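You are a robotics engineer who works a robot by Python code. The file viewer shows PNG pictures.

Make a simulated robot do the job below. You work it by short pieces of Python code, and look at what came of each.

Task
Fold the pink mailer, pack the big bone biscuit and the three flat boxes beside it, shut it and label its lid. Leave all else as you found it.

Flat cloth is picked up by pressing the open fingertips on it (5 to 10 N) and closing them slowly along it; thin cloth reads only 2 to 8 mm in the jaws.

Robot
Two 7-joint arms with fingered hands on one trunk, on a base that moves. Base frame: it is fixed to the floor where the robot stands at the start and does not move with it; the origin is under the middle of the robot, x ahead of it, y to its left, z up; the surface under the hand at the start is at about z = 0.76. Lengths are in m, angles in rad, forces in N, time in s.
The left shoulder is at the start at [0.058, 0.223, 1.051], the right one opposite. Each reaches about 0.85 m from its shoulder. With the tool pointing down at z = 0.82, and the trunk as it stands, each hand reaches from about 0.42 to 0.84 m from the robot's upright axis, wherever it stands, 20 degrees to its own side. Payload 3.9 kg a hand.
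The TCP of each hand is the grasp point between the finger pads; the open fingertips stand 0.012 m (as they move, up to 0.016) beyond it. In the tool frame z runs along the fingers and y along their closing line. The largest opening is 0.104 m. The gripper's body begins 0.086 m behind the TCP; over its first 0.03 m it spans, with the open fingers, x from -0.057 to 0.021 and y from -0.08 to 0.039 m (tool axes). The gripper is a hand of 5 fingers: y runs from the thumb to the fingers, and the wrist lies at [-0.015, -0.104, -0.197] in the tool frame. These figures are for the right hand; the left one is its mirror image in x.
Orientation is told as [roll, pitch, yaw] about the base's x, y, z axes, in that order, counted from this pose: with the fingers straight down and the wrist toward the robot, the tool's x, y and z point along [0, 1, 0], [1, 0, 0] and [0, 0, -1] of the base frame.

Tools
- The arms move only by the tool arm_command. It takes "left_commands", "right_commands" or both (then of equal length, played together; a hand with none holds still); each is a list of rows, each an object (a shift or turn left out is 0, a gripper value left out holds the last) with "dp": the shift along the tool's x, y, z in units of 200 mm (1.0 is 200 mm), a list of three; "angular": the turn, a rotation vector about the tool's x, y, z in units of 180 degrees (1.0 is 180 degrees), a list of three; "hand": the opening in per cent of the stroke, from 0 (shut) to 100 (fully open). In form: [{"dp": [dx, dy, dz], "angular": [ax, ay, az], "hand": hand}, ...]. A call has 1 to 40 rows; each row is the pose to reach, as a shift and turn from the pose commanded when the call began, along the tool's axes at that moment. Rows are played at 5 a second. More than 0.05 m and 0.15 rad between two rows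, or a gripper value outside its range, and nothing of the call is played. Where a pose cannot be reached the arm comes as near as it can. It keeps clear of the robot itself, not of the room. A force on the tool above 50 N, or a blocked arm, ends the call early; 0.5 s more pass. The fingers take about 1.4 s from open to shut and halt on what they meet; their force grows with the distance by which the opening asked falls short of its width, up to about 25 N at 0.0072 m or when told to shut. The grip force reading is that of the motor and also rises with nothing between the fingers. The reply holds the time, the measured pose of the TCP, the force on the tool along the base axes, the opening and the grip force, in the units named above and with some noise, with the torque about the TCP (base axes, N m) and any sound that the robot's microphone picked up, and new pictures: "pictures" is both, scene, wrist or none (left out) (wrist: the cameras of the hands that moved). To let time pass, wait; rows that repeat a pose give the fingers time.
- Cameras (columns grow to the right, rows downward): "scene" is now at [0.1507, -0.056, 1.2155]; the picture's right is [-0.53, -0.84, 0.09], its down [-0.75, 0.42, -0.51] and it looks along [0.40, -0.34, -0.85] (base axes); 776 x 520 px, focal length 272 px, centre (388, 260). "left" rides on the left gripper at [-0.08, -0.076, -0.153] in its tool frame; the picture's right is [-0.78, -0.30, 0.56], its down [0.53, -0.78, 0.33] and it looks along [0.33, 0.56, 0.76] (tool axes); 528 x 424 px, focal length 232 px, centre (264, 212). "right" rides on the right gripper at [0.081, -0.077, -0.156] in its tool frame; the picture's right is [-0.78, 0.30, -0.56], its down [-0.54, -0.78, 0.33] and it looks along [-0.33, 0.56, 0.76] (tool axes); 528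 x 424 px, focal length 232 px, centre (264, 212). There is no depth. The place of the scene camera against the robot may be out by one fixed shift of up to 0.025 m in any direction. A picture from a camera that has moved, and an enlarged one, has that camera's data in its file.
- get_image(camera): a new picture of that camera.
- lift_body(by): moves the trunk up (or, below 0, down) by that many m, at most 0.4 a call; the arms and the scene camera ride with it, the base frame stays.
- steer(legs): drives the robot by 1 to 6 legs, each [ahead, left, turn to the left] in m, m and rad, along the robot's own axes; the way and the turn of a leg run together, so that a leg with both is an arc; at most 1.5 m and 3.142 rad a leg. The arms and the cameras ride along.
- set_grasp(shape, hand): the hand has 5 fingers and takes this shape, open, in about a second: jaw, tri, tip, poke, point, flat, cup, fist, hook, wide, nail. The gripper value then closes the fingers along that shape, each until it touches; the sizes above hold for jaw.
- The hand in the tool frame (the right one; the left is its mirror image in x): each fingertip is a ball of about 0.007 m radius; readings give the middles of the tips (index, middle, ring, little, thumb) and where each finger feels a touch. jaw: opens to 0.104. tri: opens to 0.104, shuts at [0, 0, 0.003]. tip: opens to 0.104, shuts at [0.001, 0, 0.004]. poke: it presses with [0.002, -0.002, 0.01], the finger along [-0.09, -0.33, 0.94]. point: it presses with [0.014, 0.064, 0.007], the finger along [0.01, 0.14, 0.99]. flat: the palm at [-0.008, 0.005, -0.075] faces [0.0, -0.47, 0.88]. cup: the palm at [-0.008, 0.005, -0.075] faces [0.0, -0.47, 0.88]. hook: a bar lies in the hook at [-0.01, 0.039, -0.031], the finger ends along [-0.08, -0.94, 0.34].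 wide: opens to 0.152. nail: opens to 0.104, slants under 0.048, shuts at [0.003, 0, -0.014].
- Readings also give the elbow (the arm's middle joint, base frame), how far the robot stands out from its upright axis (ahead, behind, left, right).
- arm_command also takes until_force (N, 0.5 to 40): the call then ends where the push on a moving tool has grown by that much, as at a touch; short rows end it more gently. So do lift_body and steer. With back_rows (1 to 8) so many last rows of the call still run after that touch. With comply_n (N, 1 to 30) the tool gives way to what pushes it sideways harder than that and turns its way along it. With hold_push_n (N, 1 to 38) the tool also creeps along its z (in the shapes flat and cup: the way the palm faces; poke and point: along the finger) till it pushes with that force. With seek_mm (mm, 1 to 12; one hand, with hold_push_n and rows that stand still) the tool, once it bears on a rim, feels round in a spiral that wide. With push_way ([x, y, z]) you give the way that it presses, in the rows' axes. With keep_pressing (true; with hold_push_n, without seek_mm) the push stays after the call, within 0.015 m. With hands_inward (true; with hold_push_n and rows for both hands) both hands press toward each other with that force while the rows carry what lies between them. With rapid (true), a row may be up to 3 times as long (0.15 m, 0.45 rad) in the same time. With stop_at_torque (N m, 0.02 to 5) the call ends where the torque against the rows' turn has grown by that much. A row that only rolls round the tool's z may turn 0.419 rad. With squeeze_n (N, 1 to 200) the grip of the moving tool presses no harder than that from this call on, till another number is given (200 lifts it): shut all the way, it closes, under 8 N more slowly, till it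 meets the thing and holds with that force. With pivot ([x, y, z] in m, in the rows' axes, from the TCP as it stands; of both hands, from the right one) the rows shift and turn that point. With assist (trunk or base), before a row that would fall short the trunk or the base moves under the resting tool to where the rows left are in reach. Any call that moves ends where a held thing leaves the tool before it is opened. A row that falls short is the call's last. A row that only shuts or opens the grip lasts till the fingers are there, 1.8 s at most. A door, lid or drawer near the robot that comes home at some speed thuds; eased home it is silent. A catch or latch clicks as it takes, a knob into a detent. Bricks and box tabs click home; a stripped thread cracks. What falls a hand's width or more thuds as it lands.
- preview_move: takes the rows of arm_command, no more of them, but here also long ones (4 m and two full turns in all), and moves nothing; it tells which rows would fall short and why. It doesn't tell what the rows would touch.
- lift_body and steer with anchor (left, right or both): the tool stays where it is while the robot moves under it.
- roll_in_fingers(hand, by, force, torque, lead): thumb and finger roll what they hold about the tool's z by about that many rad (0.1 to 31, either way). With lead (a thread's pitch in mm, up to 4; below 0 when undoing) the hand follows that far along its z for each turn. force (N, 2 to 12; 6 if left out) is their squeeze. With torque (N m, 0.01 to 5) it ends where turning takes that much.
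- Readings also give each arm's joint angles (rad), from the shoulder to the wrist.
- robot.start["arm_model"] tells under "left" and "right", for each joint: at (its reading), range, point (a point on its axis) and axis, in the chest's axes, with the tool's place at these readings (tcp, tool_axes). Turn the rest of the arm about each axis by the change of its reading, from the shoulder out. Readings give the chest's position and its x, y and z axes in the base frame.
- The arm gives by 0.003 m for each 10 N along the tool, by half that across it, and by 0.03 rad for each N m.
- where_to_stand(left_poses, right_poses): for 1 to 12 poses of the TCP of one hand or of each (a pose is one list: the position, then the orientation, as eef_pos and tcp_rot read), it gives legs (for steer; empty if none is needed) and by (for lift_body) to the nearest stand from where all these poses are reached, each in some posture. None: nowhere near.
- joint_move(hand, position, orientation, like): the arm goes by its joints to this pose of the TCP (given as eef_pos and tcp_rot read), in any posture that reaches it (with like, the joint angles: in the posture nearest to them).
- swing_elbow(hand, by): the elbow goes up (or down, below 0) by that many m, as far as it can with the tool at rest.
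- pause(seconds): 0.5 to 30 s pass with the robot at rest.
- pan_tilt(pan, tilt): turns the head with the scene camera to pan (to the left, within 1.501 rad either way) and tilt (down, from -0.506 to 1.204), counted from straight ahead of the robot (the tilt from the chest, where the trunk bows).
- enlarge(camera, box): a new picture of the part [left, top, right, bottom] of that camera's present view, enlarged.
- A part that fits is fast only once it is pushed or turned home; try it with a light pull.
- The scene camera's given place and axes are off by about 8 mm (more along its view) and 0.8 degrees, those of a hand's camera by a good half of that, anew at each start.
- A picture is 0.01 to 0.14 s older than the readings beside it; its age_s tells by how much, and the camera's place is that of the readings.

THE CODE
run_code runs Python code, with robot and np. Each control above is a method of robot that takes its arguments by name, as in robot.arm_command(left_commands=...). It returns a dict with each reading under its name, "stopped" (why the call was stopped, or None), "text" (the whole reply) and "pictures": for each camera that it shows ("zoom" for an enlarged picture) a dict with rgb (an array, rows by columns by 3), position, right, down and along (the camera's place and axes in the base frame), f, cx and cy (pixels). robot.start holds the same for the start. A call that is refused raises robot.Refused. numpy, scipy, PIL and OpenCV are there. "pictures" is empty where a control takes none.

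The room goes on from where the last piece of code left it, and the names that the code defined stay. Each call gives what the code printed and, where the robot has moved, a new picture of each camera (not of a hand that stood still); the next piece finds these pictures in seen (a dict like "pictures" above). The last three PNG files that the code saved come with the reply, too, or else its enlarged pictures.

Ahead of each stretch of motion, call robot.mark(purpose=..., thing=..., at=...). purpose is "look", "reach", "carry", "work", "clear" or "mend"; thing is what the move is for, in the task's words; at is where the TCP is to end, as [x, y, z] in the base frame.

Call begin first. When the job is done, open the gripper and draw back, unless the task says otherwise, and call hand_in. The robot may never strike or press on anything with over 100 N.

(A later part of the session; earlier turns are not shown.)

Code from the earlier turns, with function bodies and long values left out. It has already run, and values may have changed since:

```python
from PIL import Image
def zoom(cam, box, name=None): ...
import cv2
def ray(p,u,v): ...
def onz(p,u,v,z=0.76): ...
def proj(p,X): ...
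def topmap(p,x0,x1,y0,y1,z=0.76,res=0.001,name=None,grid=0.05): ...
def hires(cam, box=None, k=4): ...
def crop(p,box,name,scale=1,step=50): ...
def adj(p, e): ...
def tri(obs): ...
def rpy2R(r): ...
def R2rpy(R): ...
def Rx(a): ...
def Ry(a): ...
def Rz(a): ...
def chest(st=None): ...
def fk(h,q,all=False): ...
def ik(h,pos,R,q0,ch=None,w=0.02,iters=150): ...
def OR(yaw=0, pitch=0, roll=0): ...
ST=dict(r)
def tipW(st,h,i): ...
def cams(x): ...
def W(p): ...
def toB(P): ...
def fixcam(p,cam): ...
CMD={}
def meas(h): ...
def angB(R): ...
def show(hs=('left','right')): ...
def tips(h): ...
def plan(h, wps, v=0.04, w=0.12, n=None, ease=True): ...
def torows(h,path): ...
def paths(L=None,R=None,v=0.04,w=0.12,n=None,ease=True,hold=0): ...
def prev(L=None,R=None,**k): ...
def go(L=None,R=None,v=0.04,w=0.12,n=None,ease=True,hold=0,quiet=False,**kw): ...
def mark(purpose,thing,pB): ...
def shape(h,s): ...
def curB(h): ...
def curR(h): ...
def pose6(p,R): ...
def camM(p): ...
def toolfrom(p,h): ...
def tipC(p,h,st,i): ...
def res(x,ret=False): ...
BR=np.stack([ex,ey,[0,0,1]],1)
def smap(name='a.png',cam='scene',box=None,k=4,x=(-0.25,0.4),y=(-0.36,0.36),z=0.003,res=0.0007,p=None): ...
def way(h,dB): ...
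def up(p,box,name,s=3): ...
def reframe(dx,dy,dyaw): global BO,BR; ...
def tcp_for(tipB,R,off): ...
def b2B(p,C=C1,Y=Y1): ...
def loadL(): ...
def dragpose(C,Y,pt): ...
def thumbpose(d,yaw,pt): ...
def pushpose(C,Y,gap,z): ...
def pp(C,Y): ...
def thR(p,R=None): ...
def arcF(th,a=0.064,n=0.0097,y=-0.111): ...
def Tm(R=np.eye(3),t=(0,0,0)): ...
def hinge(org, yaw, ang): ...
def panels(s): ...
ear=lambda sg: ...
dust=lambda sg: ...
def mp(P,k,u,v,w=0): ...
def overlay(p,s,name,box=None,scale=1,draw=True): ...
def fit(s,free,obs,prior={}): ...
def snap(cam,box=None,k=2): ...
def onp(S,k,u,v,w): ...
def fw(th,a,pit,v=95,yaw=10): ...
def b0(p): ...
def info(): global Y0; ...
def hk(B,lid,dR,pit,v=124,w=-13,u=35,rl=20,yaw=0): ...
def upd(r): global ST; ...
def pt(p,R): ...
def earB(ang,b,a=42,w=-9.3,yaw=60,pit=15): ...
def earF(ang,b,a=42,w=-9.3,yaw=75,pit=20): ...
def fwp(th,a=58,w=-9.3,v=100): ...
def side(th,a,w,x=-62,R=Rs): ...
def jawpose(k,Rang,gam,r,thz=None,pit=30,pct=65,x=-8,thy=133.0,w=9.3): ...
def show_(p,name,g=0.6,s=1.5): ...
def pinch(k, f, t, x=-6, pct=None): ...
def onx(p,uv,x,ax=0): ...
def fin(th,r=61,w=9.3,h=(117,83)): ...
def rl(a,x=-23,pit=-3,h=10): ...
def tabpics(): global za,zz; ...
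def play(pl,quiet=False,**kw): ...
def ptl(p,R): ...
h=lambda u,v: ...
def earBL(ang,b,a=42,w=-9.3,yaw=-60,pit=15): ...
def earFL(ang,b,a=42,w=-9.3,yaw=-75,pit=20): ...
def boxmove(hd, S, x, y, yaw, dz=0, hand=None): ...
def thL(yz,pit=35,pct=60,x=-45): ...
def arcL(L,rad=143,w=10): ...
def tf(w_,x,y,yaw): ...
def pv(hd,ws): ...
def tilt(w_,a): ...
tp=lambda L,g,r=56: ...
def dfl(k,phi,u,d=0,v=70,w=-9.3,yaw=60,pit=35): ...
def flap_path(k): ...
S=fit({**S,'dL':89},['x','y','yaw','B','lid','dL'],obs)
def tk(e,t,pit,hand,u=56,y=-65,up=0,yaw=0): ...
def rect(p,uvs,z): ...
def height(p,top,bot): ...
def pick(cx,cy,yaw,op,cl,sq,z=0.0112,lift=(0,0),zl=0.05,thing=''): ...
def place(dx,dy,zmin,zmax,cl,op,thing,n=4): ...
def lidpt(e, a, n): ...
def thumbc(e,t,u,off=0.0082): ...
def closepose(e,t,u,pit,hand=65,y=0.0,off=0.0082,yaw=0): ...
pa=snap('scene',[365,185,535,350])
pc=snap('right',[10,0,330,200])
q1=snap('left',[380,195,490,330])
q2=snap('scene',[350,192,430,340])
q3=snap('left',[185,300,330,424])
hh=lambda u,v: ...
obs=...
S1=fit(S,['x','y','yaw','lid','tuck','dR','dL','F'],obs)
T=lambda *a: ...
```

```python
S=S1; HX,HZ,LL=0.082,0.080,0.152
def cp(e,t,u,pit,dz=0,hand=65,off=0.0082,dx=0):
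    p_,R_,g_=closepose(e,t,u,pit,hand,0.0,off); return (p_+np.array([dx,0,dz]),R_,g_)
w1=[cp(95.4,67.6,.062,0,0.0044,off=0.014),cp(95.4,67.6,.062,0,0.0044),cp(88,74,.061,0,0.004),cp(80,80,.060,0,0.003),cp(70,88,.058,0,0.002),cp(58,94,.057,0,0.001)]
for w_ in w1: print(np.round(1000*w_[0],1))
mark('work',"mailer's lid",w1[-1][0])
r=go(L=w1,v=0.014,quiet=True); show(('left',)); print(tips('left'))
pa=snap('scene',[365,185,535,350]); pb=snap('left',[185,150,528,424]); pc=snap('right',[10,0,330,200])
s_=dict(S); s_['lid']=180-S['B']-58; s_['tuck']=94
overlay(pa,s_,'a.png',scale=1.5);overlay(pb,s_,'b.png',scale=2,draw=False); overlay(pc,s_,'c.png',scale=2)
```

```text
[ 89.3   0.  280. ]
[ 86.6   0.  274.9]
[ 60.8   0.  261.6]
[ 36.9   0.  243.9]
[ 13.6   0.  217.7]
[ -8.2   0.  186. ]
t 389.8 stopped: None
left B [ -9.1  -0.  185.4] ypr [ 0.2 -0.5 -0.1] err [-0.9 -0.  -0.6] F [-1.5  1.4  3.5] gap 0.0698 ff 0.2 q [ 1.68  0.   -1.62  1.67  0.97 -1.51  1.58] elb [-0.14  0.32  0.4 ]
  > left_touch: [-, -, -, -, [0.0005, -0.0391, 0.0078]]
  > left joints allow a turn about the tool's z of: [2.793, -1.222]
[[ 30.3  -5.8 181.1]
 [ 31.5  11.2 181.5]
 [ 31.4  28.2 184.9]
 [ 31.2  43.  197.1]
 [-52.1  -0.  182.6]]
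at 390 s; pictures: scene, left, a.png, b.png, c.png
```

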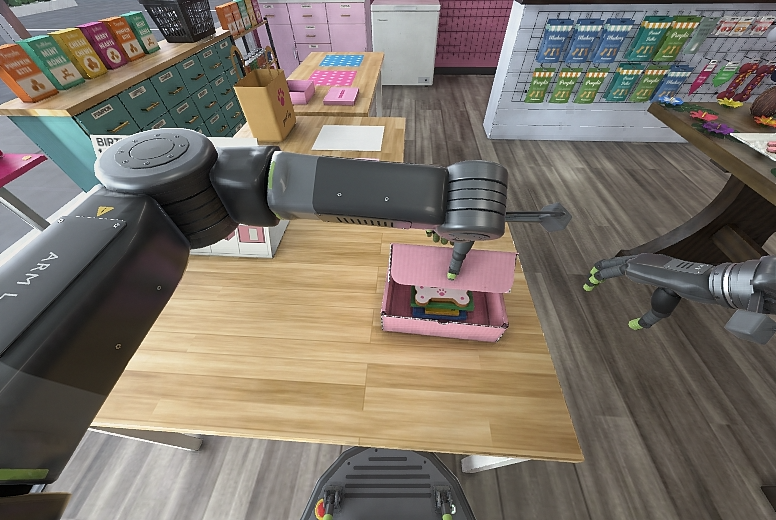

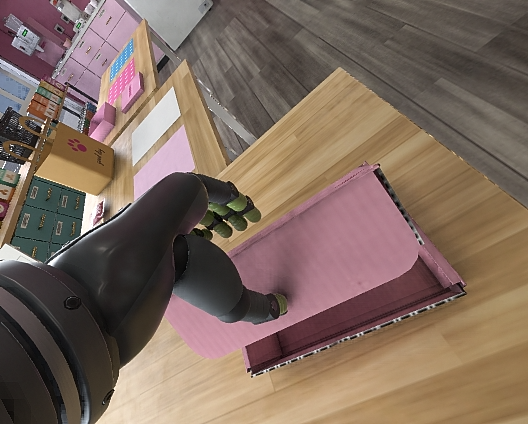

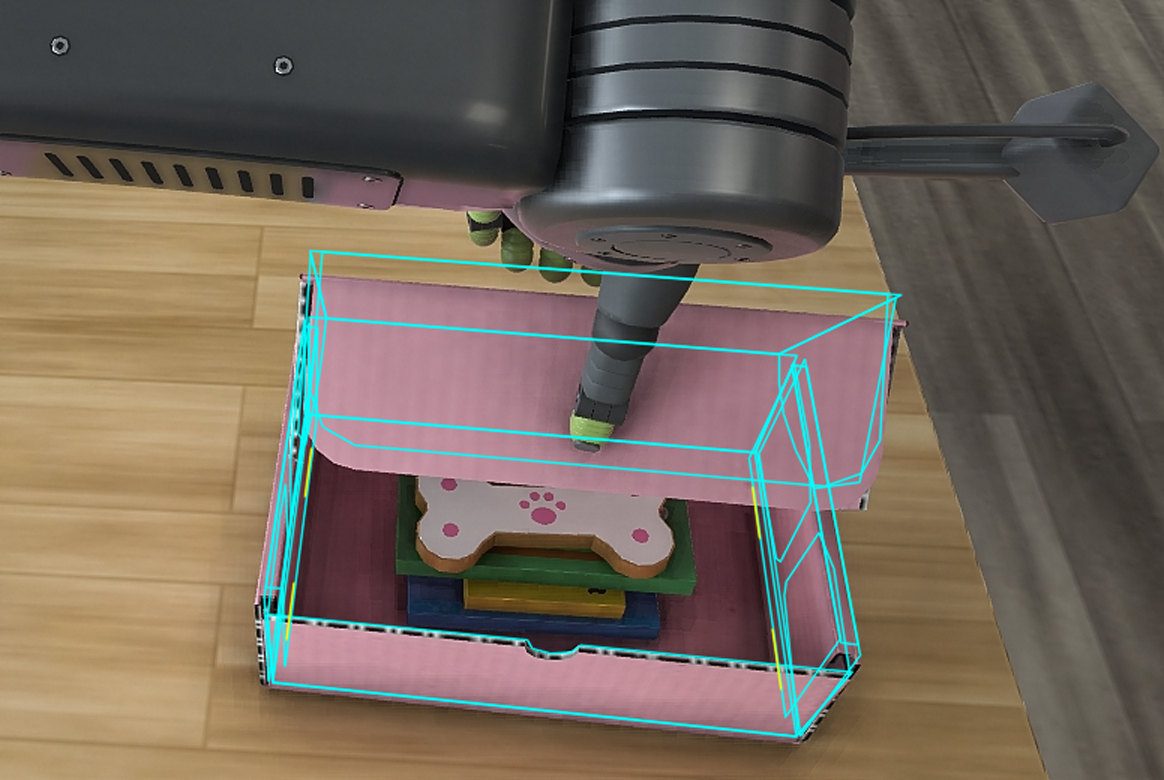

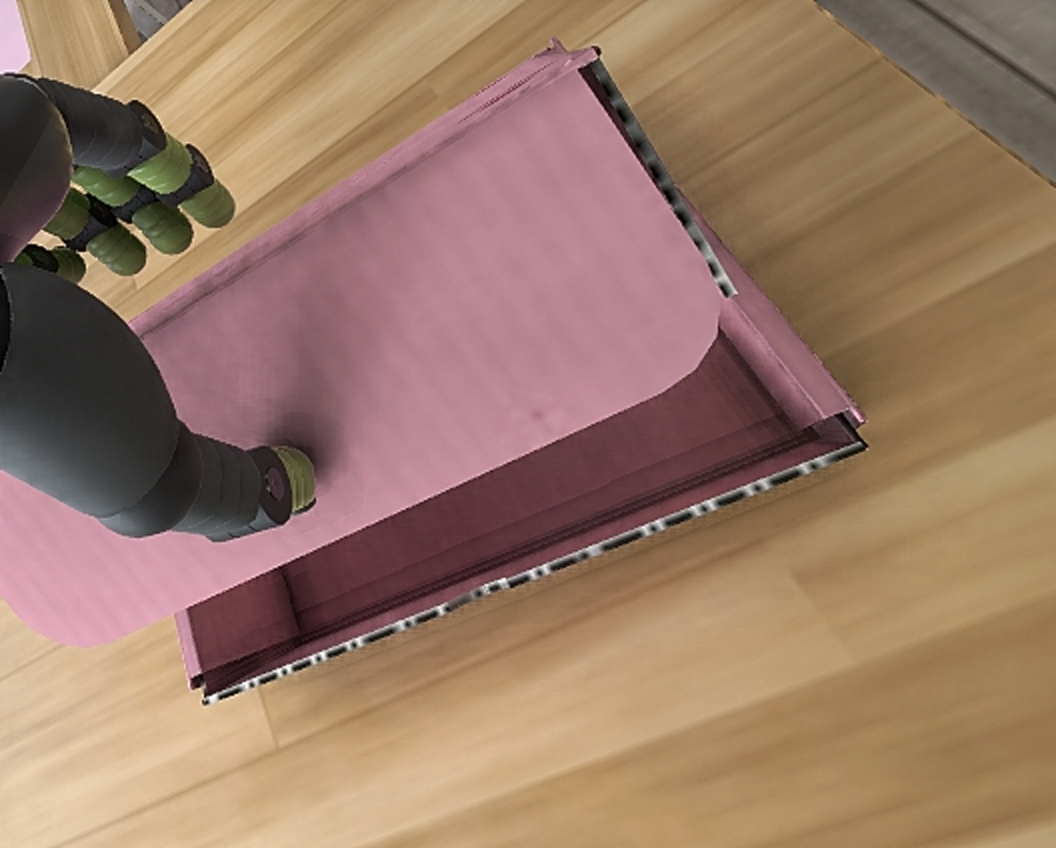

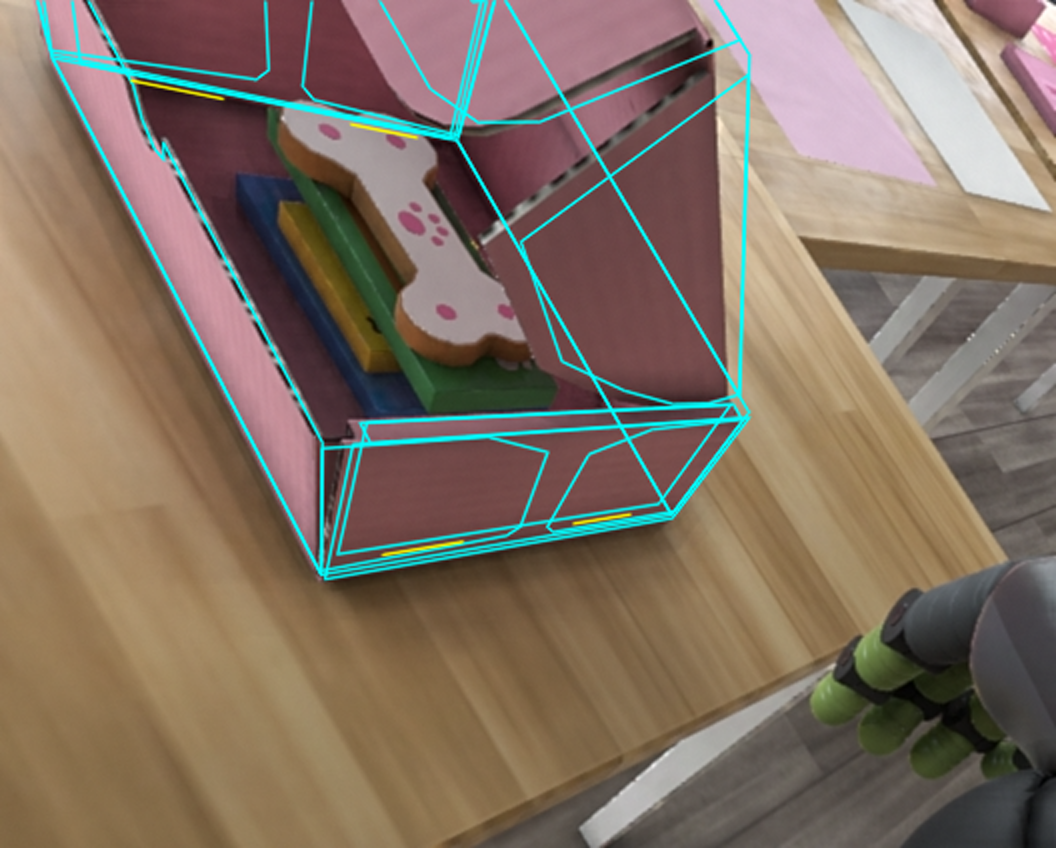

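```python
h15=lambda u,v:(u/1.5,v/1.5)
obs=[(pa,[(('lid',151,111.8),h15(304,277)),(('lid',151,-111.8),h15(905,323)),(('dR',69,119),h15(864,509))]),
     (pb,[(('lid',151,-111.8),hh(597,52)),(('dR',69,119),hh(730,294)),(('tuck',55,-107),hh(721,296)),(('B',78.2,-120.5),hh(555,43)),(('F',76.2,120.5),hh(864,445)),(('F',76.2,-120.5),hh(203,701))]),
     (pc,[(('lid',151,-111.8),hh(708,42)),(('dR',69,119),hh(480,240)),(('dR',69,65.5),hh(534,362)),(('F',76.2,120.5),hh(322,440)),(('F',0,120.5),hh(322,580))])]
S2=fit(s_,['x','y','yaw','B','lid','tuck','dR','F'],obs,prior={'x':(0.5,0.5),'y':(-0.2,0.5)})
print('e',180-S2['B']-S2['lid'],'hinge',1000*onp(S2,'lid',0,0,0),'crease',1000*onp(S2,'lid',151,0,0),'tip',1000*onp(S2,'tuck',74,0,0))
print('crease R',T((pa,h15(905,323)),(pb,hh(597,52)),(pc,hh(708,42))))
overlay(pa,S2,'a.png',scale=1.5);overlay(pb,S2,'b.png',scale=2); overlay(pc,S2,'c.png',scale=2)
```

```text
{'x': np.float64(0.8), 'y': np.float64(-0.6), 'yaw': np.float64(-0.5), 'B': np.float64(96.3), 'lid': np.float64(26.3), 'tuck': np.float64(91.1), 'dR': np.float64(91.2), 'F': np.float64(85.1)} res [3, -2, 2, -1, 0, 0, -9, 1, -1, 6, 4, -7, -2, 18, -3, -1, 0, 0, 3, 7, -1, 4, -3, 5, -4, 4, -2, -7, 1, -1]
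e 57.39810767281891 hinge [72.5558 -1.1482 80.029 ] crease [ -8.8     -0.4723 207.2367] tip [-70.3829   0.0394 166.2088]
crease R [ -10.8 -112.1  207.8]
at 390 s; pictures: a.png, b.png, c.png
```

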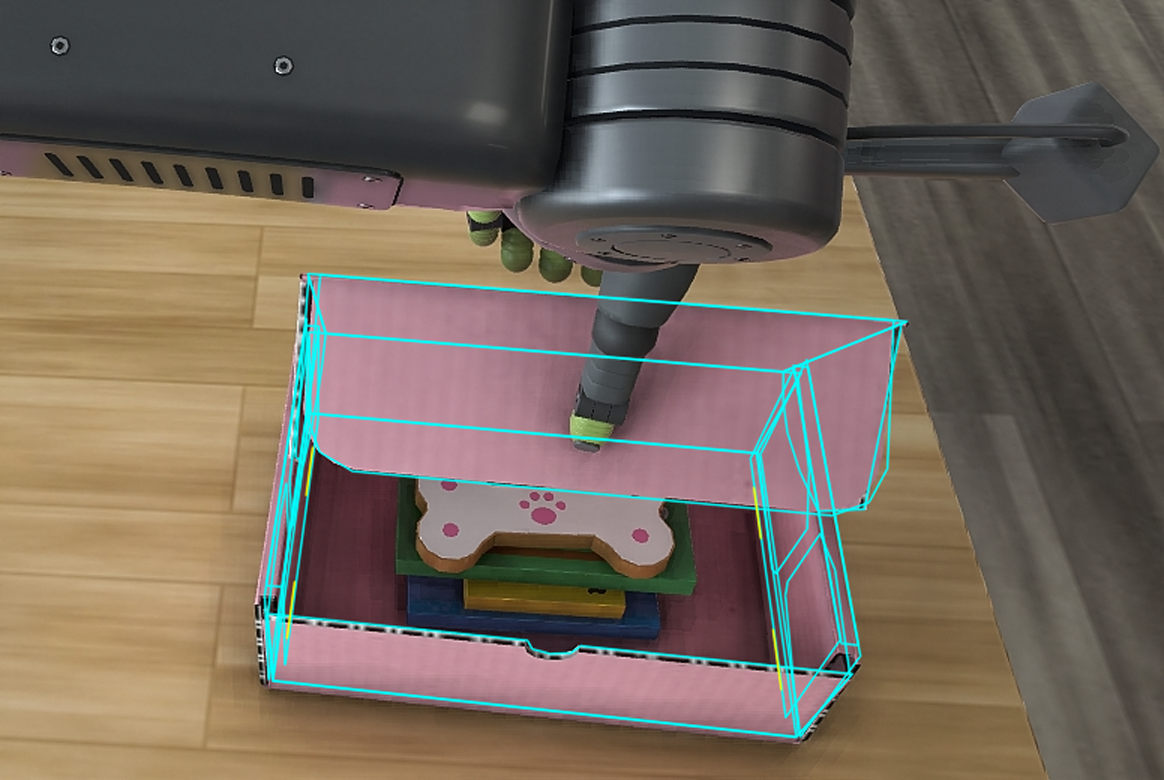

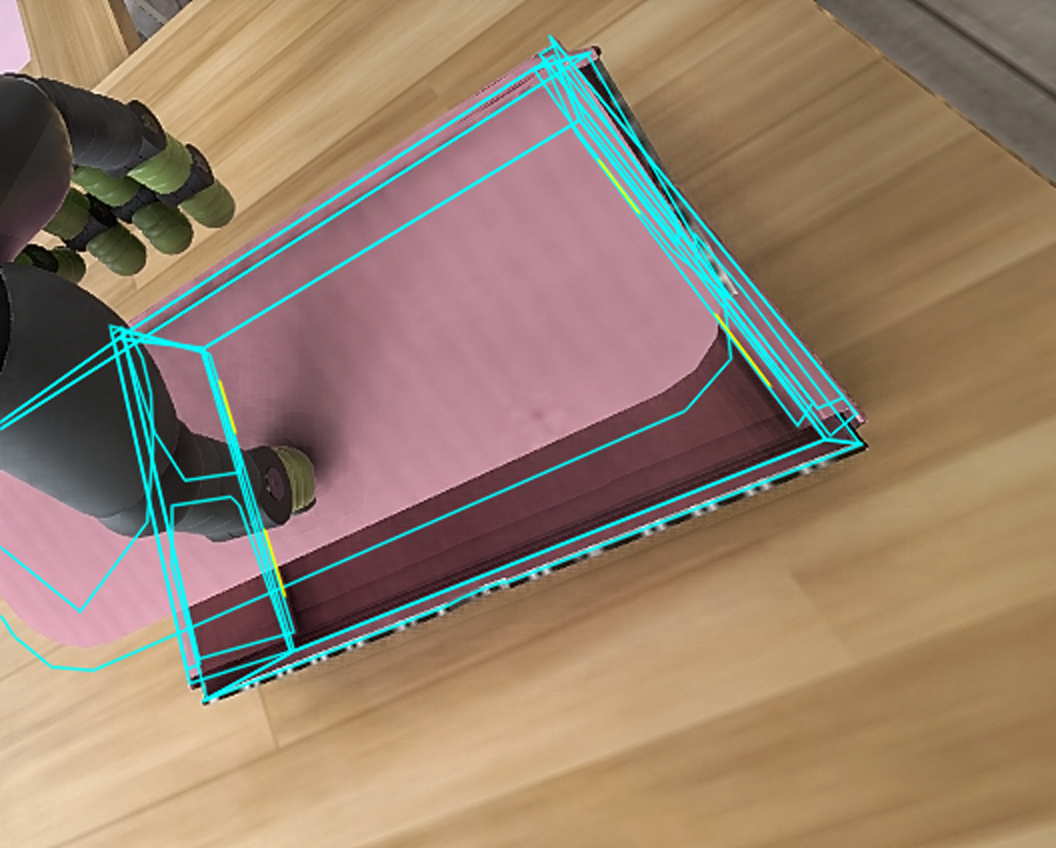

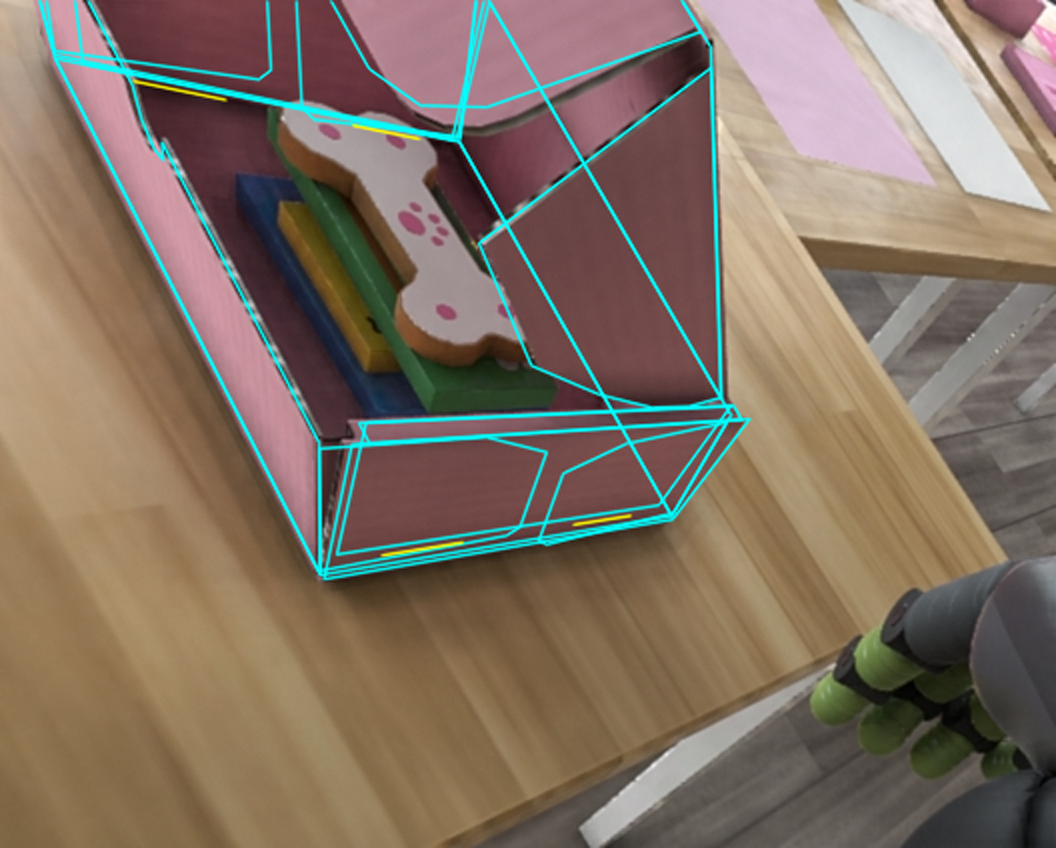

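```python
print(ST['left_fingertips'])
HX,HZ,LL=0.074,0.080,0.151
def cp2(e,t,u,pen,hand=65,D=0.083):
    c=thumbc(e,t,u,0.0078); tt=np.radians(t); n_=-u*np.sin(tt)+0.0078*np.cos(tt)
    phi=np.degrees(np.arcsin((0.0082-pen-n_)/D)); pit=phi-e+0.7
    R_=OR(0,max(pit,0)); return (np.array([c[0],0,c[1]])-R_@np.array([0,-0.0425,0.003]),R_,hand)
print(1000*thumbc(57.4,97.5,0.048,0.0078))
w2=[cp2(50,99.5,.048,0),cp2(43,101,.047,0.001),cp2(38,102,.046,0.002),cp2(33,102.5,.046,0.0025)]
for w_ in w2: print(np.round(1000*w_[0],1),angB(BR@w_[1]))
print(pv('left',w2))
mark('work',"mailer's lid",w2[-1][0])
r=go(L=w2,v=0.010,quiet=True); show(('left',)); print(tips('left'))
pa=snap('scene',[365,225,535,350]); pb=snap('left',[185,150,528,424]); pc=snap('right',[10,0,330,200])
s_=dict(S2); s_['B']=95; s_['lid']=180-s_['B']-33; s_['tuck']=102.5
overlay(pa,s_,'a.png',scale=1.5,draw=False);overlay(pb,s_,'b.png',scale=2,draw=False); overlay(pc,s_,'c.png',scale=2)
```

```text
[[-0.0059, 0.0394, 0.004], [0.0111, 0.0407, 0.0036], [0.0281, 0.0406, 0.0001], [0.0429, 0.0404, -0.0121], [0.0002, -0.043, 0.0031]]
[-49.0948 182.2588]
[-17.7   0.  167.2] [ 0. -0.  0.]
[-25.5   0.  150.3] [ 0. -0.  0.]
[-29.8   0.  139.7] [ 0.   2.2 -0. ]
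[-34.2   0.  129.9] [ 0.   6.8 -0. ]
every row is in reach
t 392.2 stopped: None
left B [-34.1   0.9 129.4] ypr [-0.1  6.9  0.1] err [ 0.1  0.9 -0.5] F [-3.8  0.3  5. ] gap 0.07 ff 0.4 q [ 1.62 -0.01 -1.76  1.82  0.75 -1.54  1.8 ] elb [-0.14  0.31  0.37]
  > left_touch: [[-0.0061, 0.0368, 0.008], [0.0124, 0.0417, 0.0108], -, -, [-0.0006, -0.0381, 0.0061]]
  > left joints allow a turn about the tool's z of: [1.222, -1.571]
[[  7.5  -5.3 131.4]
 [  7.9  11.9 131. ]
 [  6.2  28.9 134.2]
 [  5.1  43.3 146.5]
 [-76.4   1.1 121.2]]
at 392 s; pictures: scene, left, a.png, b.png, c.png
```

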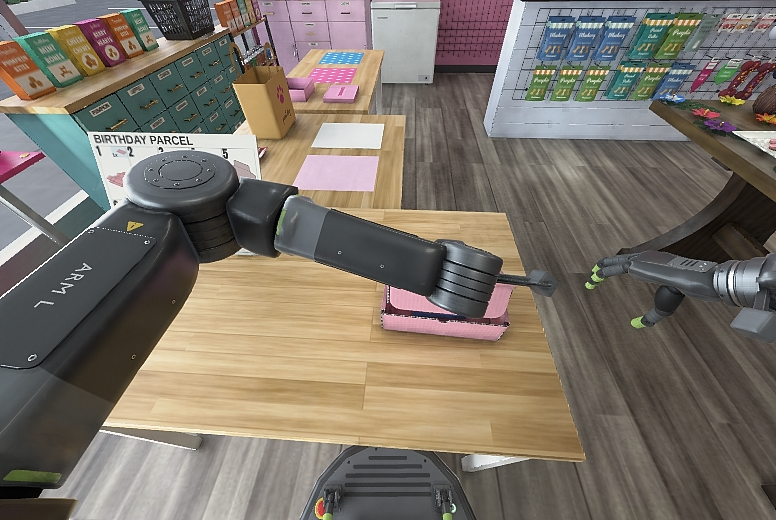

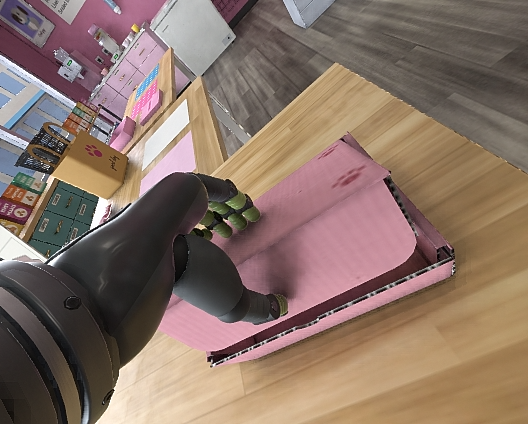

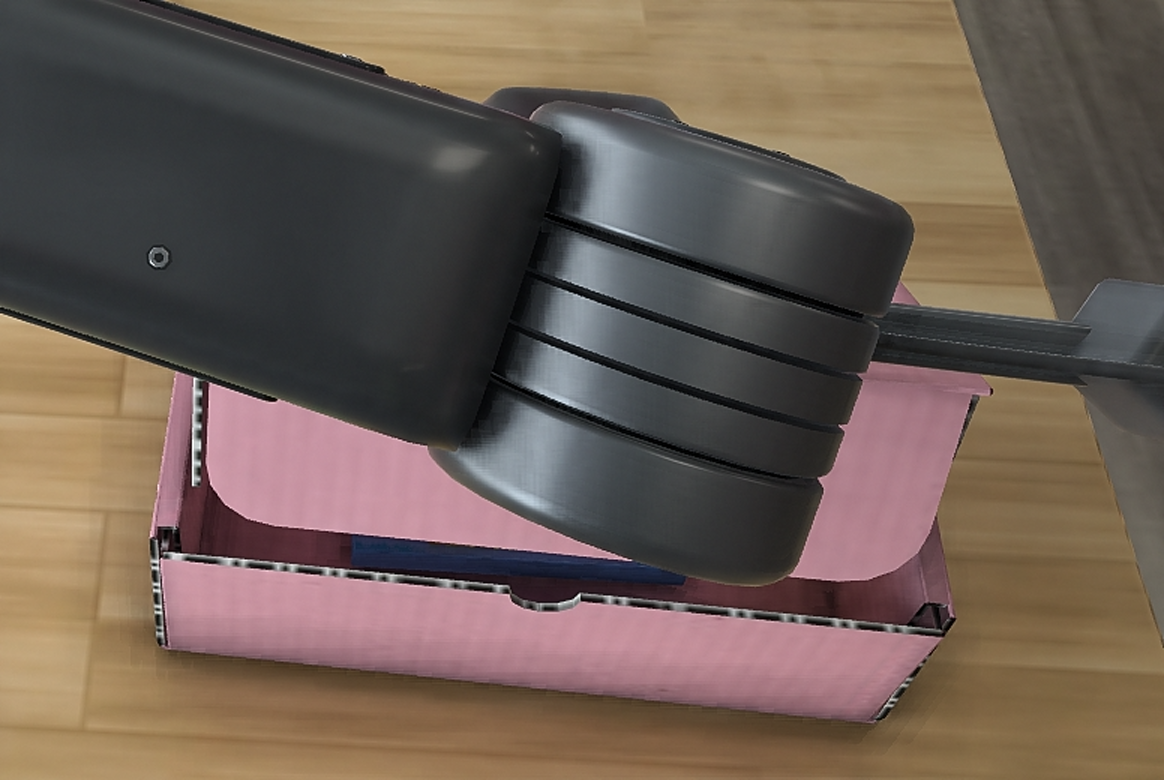

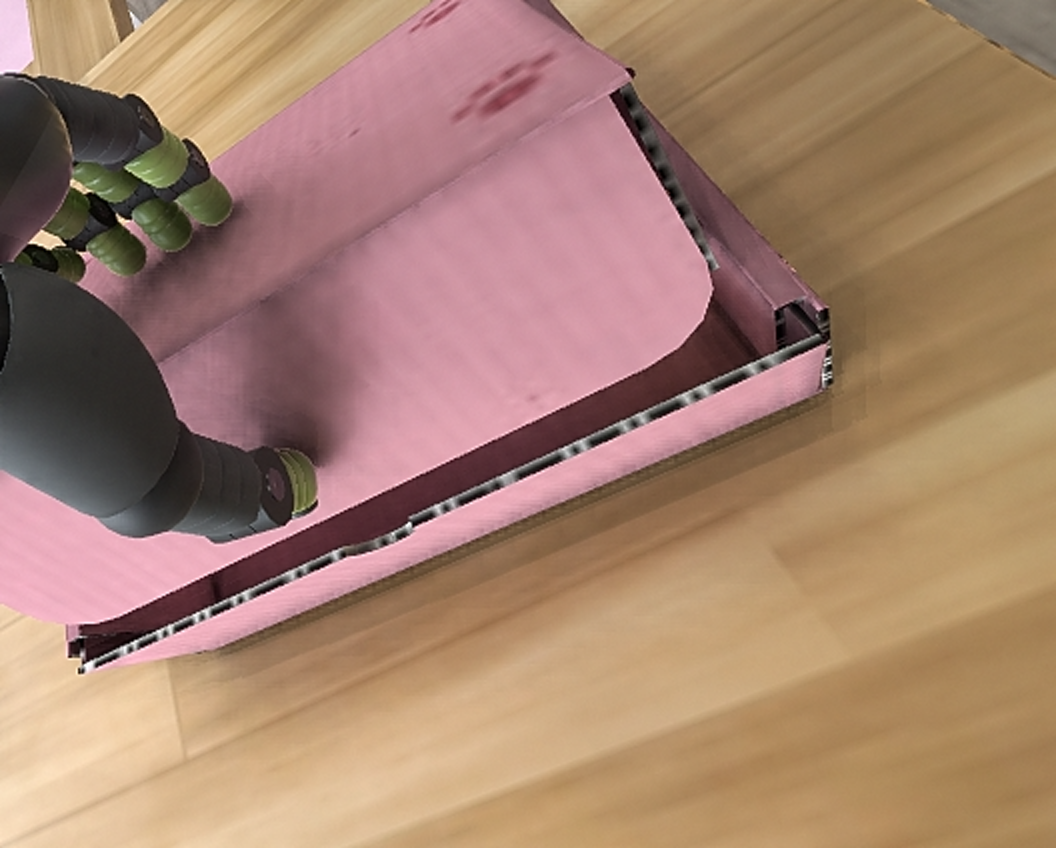

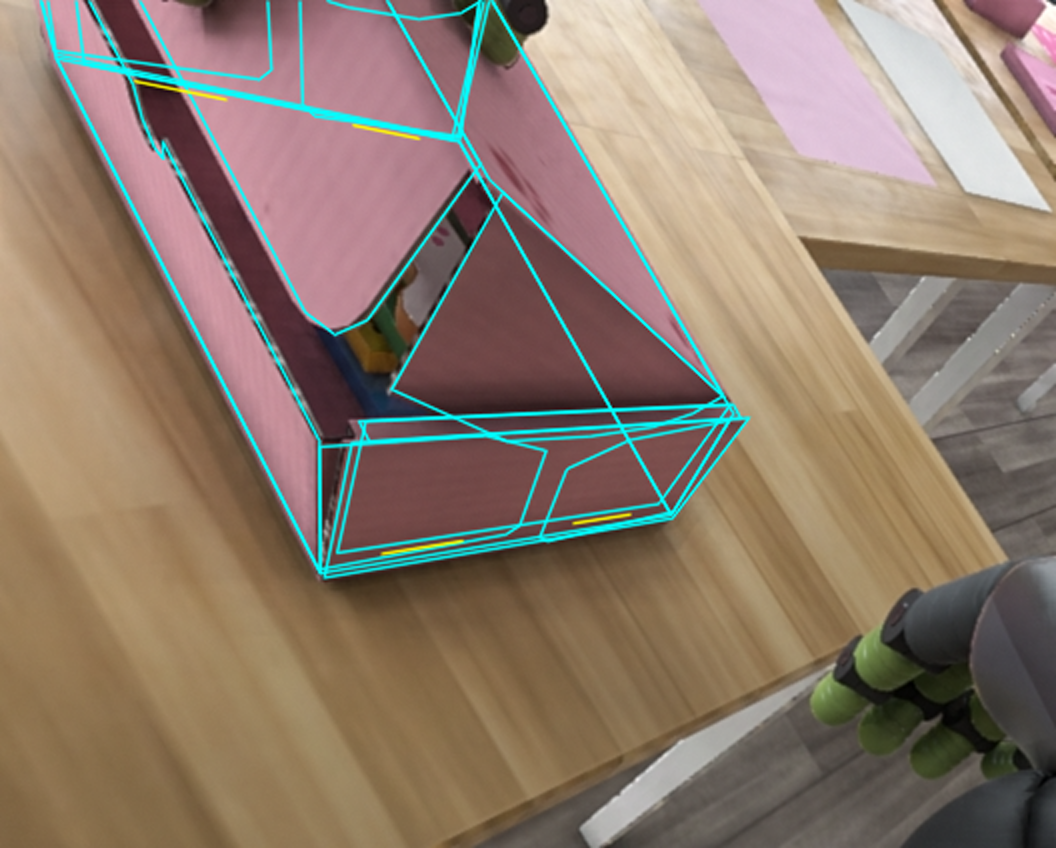

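```python
HX=0.0743
def fp(e,pit,hand=65,a=-0.0674,n=0.0065,dx=0):
    c=lidpt(e,a,n); R_=OR(0,pit); return (np.array([c[0]+dx,0,c[1]])-R_@np.array([0,0.040,0.004]),R_,hand)
w3=[cp2(27,102.5,.046,0.0025),cp2(21,101.5,.046,0.0025),fp(15,12),fp(9,5),fp(4,0)]
for w_ in w3: print(np.round(1000*w_[0],1),angB(BR@w_[1]),np.round(1000*(w_[0]+w_[1]@np.array([0,-0.0425,0.003])),1))
t_=pv('left',w3+[fp(-2,-4)]); print(t_)
mark('work',"mailer's lid",fp(0,-3)[0])
if 'short' not in t_:
    r=go(L=w3,v=0.007,w=0.06,quiet=True); show(('left',)); print(tips('left'))
pa=snap('scene',[365,225,535,350]); pb=snap('left',[185,100,528,400]); pc=snap('right',[10,0,330,200])
s_=dict(S2); s_['B']=93; s_['lid']=180-s_['B']-4; s_['tuck']=88
overlay(pa,s_,'a.png',scale=1.5,draw=False);overlay(pb,s_,'b.png',scale=2,draw=False); overlay(pc,s_,'c.png',scale=2,draw=False)
```

```text
[-38.5   0.  118.3] [ 0.  12.8 -0. ] [-79.3   0.  106. ]
[-42.7   0.  106.6] [ 0.  18.8  0. ] [-82.   0.  90.]
[-44.7   0.  103.5] [-0. 12.  0.] [-85.7   0.   91.7]
[-47.5   0.  100. ] [0. 5. 0.] [-89.5   0.   93.3]
[-48.6   0.   96.3] [ 0. -0.  0.] [-91.1   0.   93.3]
every row is in reach
t 395.1 stopped: None
left B [-46.7   0.   96.7] ypr [ 0.1 -0.1 -0. ] err [2.  0.  0.4] F [ 0.8 -0.   1.2] gap 0.0665 ff 0.0 q [ 1.45  0.01 -1.68  1.77  0.72 -1.56  1.69] elb [-0.14  0.32  0.32]
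  > left_touch: [-, [0.0087, 0.0413, 0.0121], -, -, -]
  > left joints allow a turn about the tool's z of: [3.142, -1.396]
[[ -5.5  -5.7  92.5]
 [ -5.8  10.8  92.8]
 [ -6.1  28.2  96.6]
 [ -5.8  42.6 108.9]
 [-88.4  -0.1  92.6]]
at 395 s; pictures: scene, left, a.png, b.png, c.png
```

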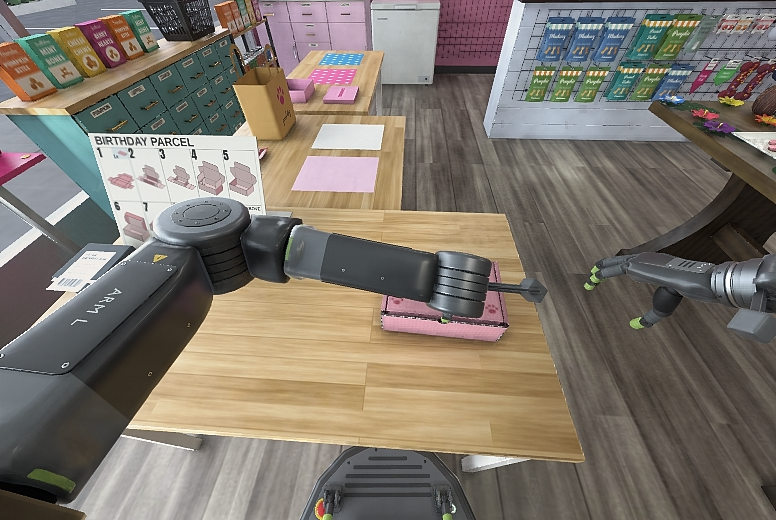

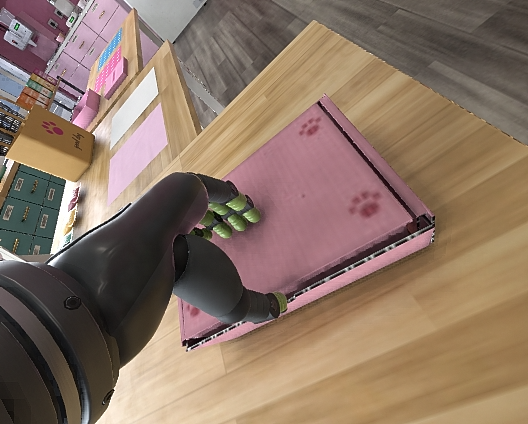

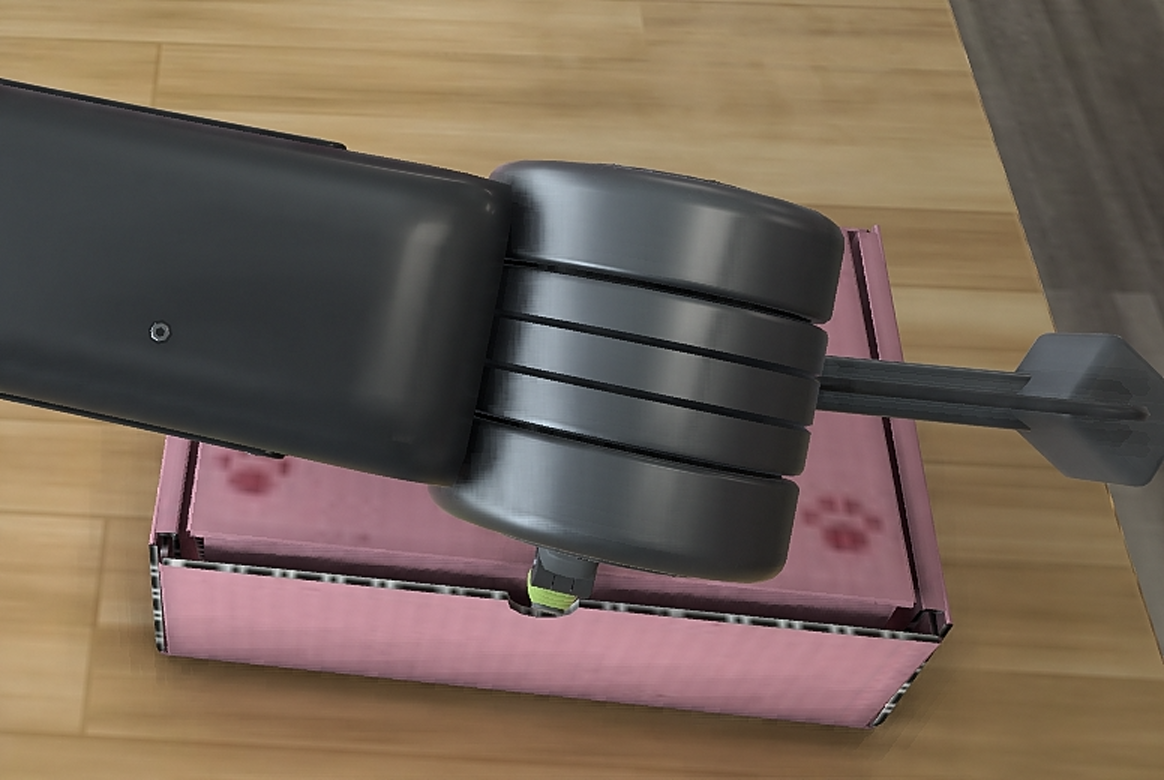

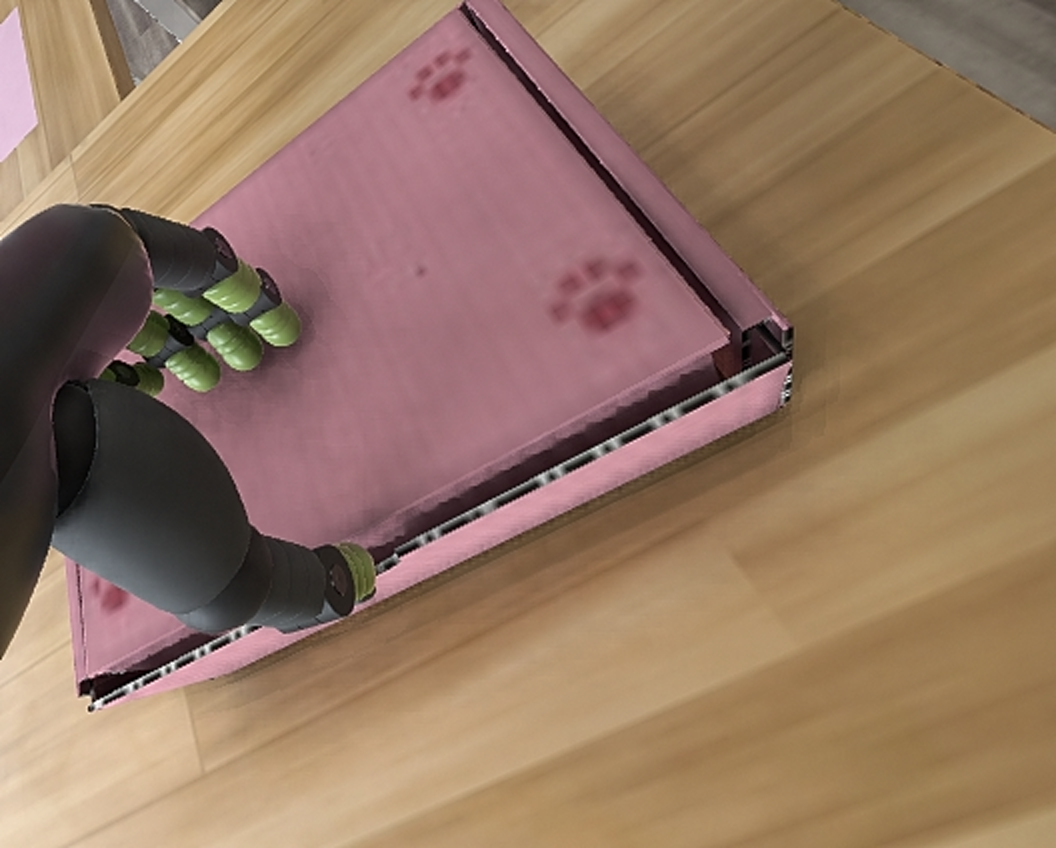

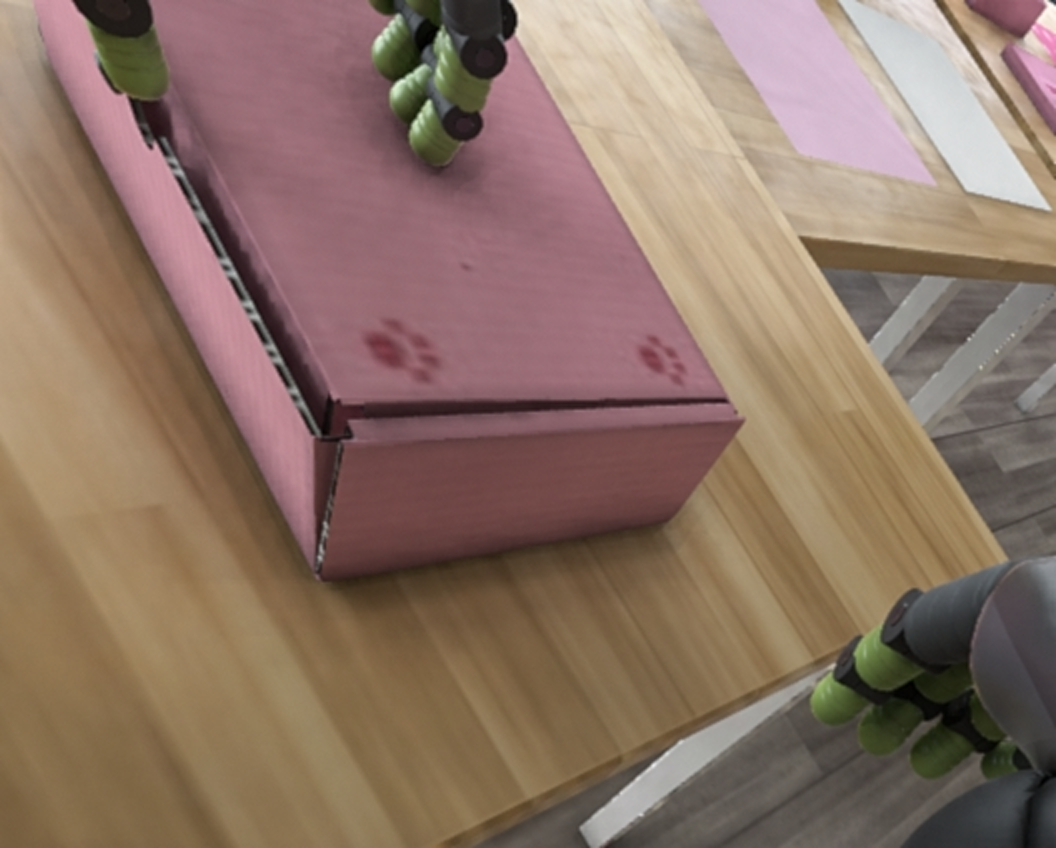

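```python
c0=toB(CMD['left'][0])
r=go(L=[(c0+np.array([-0.0005,0,-0.0075]),OR(0,-3),65)],n=5,ease=False,until_force=6,quiet=True); show(('left',)); print(tips('left'))
pa=snap('scene',[365,225,535,350]); pb=snap('left',[185,100,528,400]); pc=snap('right',[10,0,330,200])
overlay(pa,s_,'a.png',scale=1.5,draw=False);overlay(pb,s_,'b.png',scale=2,draw=False); overlay(pc,s_,'c.png',scale=2,draw=False)
```

```text
t 396.9 stopped: stopped in row 5 (left hand): the force on the tool changed by as much as was asked; the commanded pose now lies on the row's line, as far along as the tool got
left B [-46.6   0.9  91.8] ypr [-0.1 -2.1 -0.2] err [0. 0. 0.] F [-0.9 -0.6  2.6] gap 0.0657 ff 0.1 q [ 1.44  0.01 -1.67  1.74  0.75 -1.55  1.66] elb [-0.15  0.32  0.32]
  > left_touch: [-, [0.0101, 0.0387, 0.0115], -, -, -]
  > left joints allow a turn about the tool's z of: [2.967, -1.396]
  > stopped in row 5 (left hand): the force on the tool changed by as much as was asked; the commanded pose now lies on the row's line, as far along as the tool got
[[ -5.6  -4.9  86.1]
 [ -7.6  11.5  86.1]
 [ -6.   29.   90.1]
 [ -5.2  43.5 102.4]
 [-88.4   0.9  89.2]]
at 397 s; pictures: scene, left, a.png, b.png, c.png
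```

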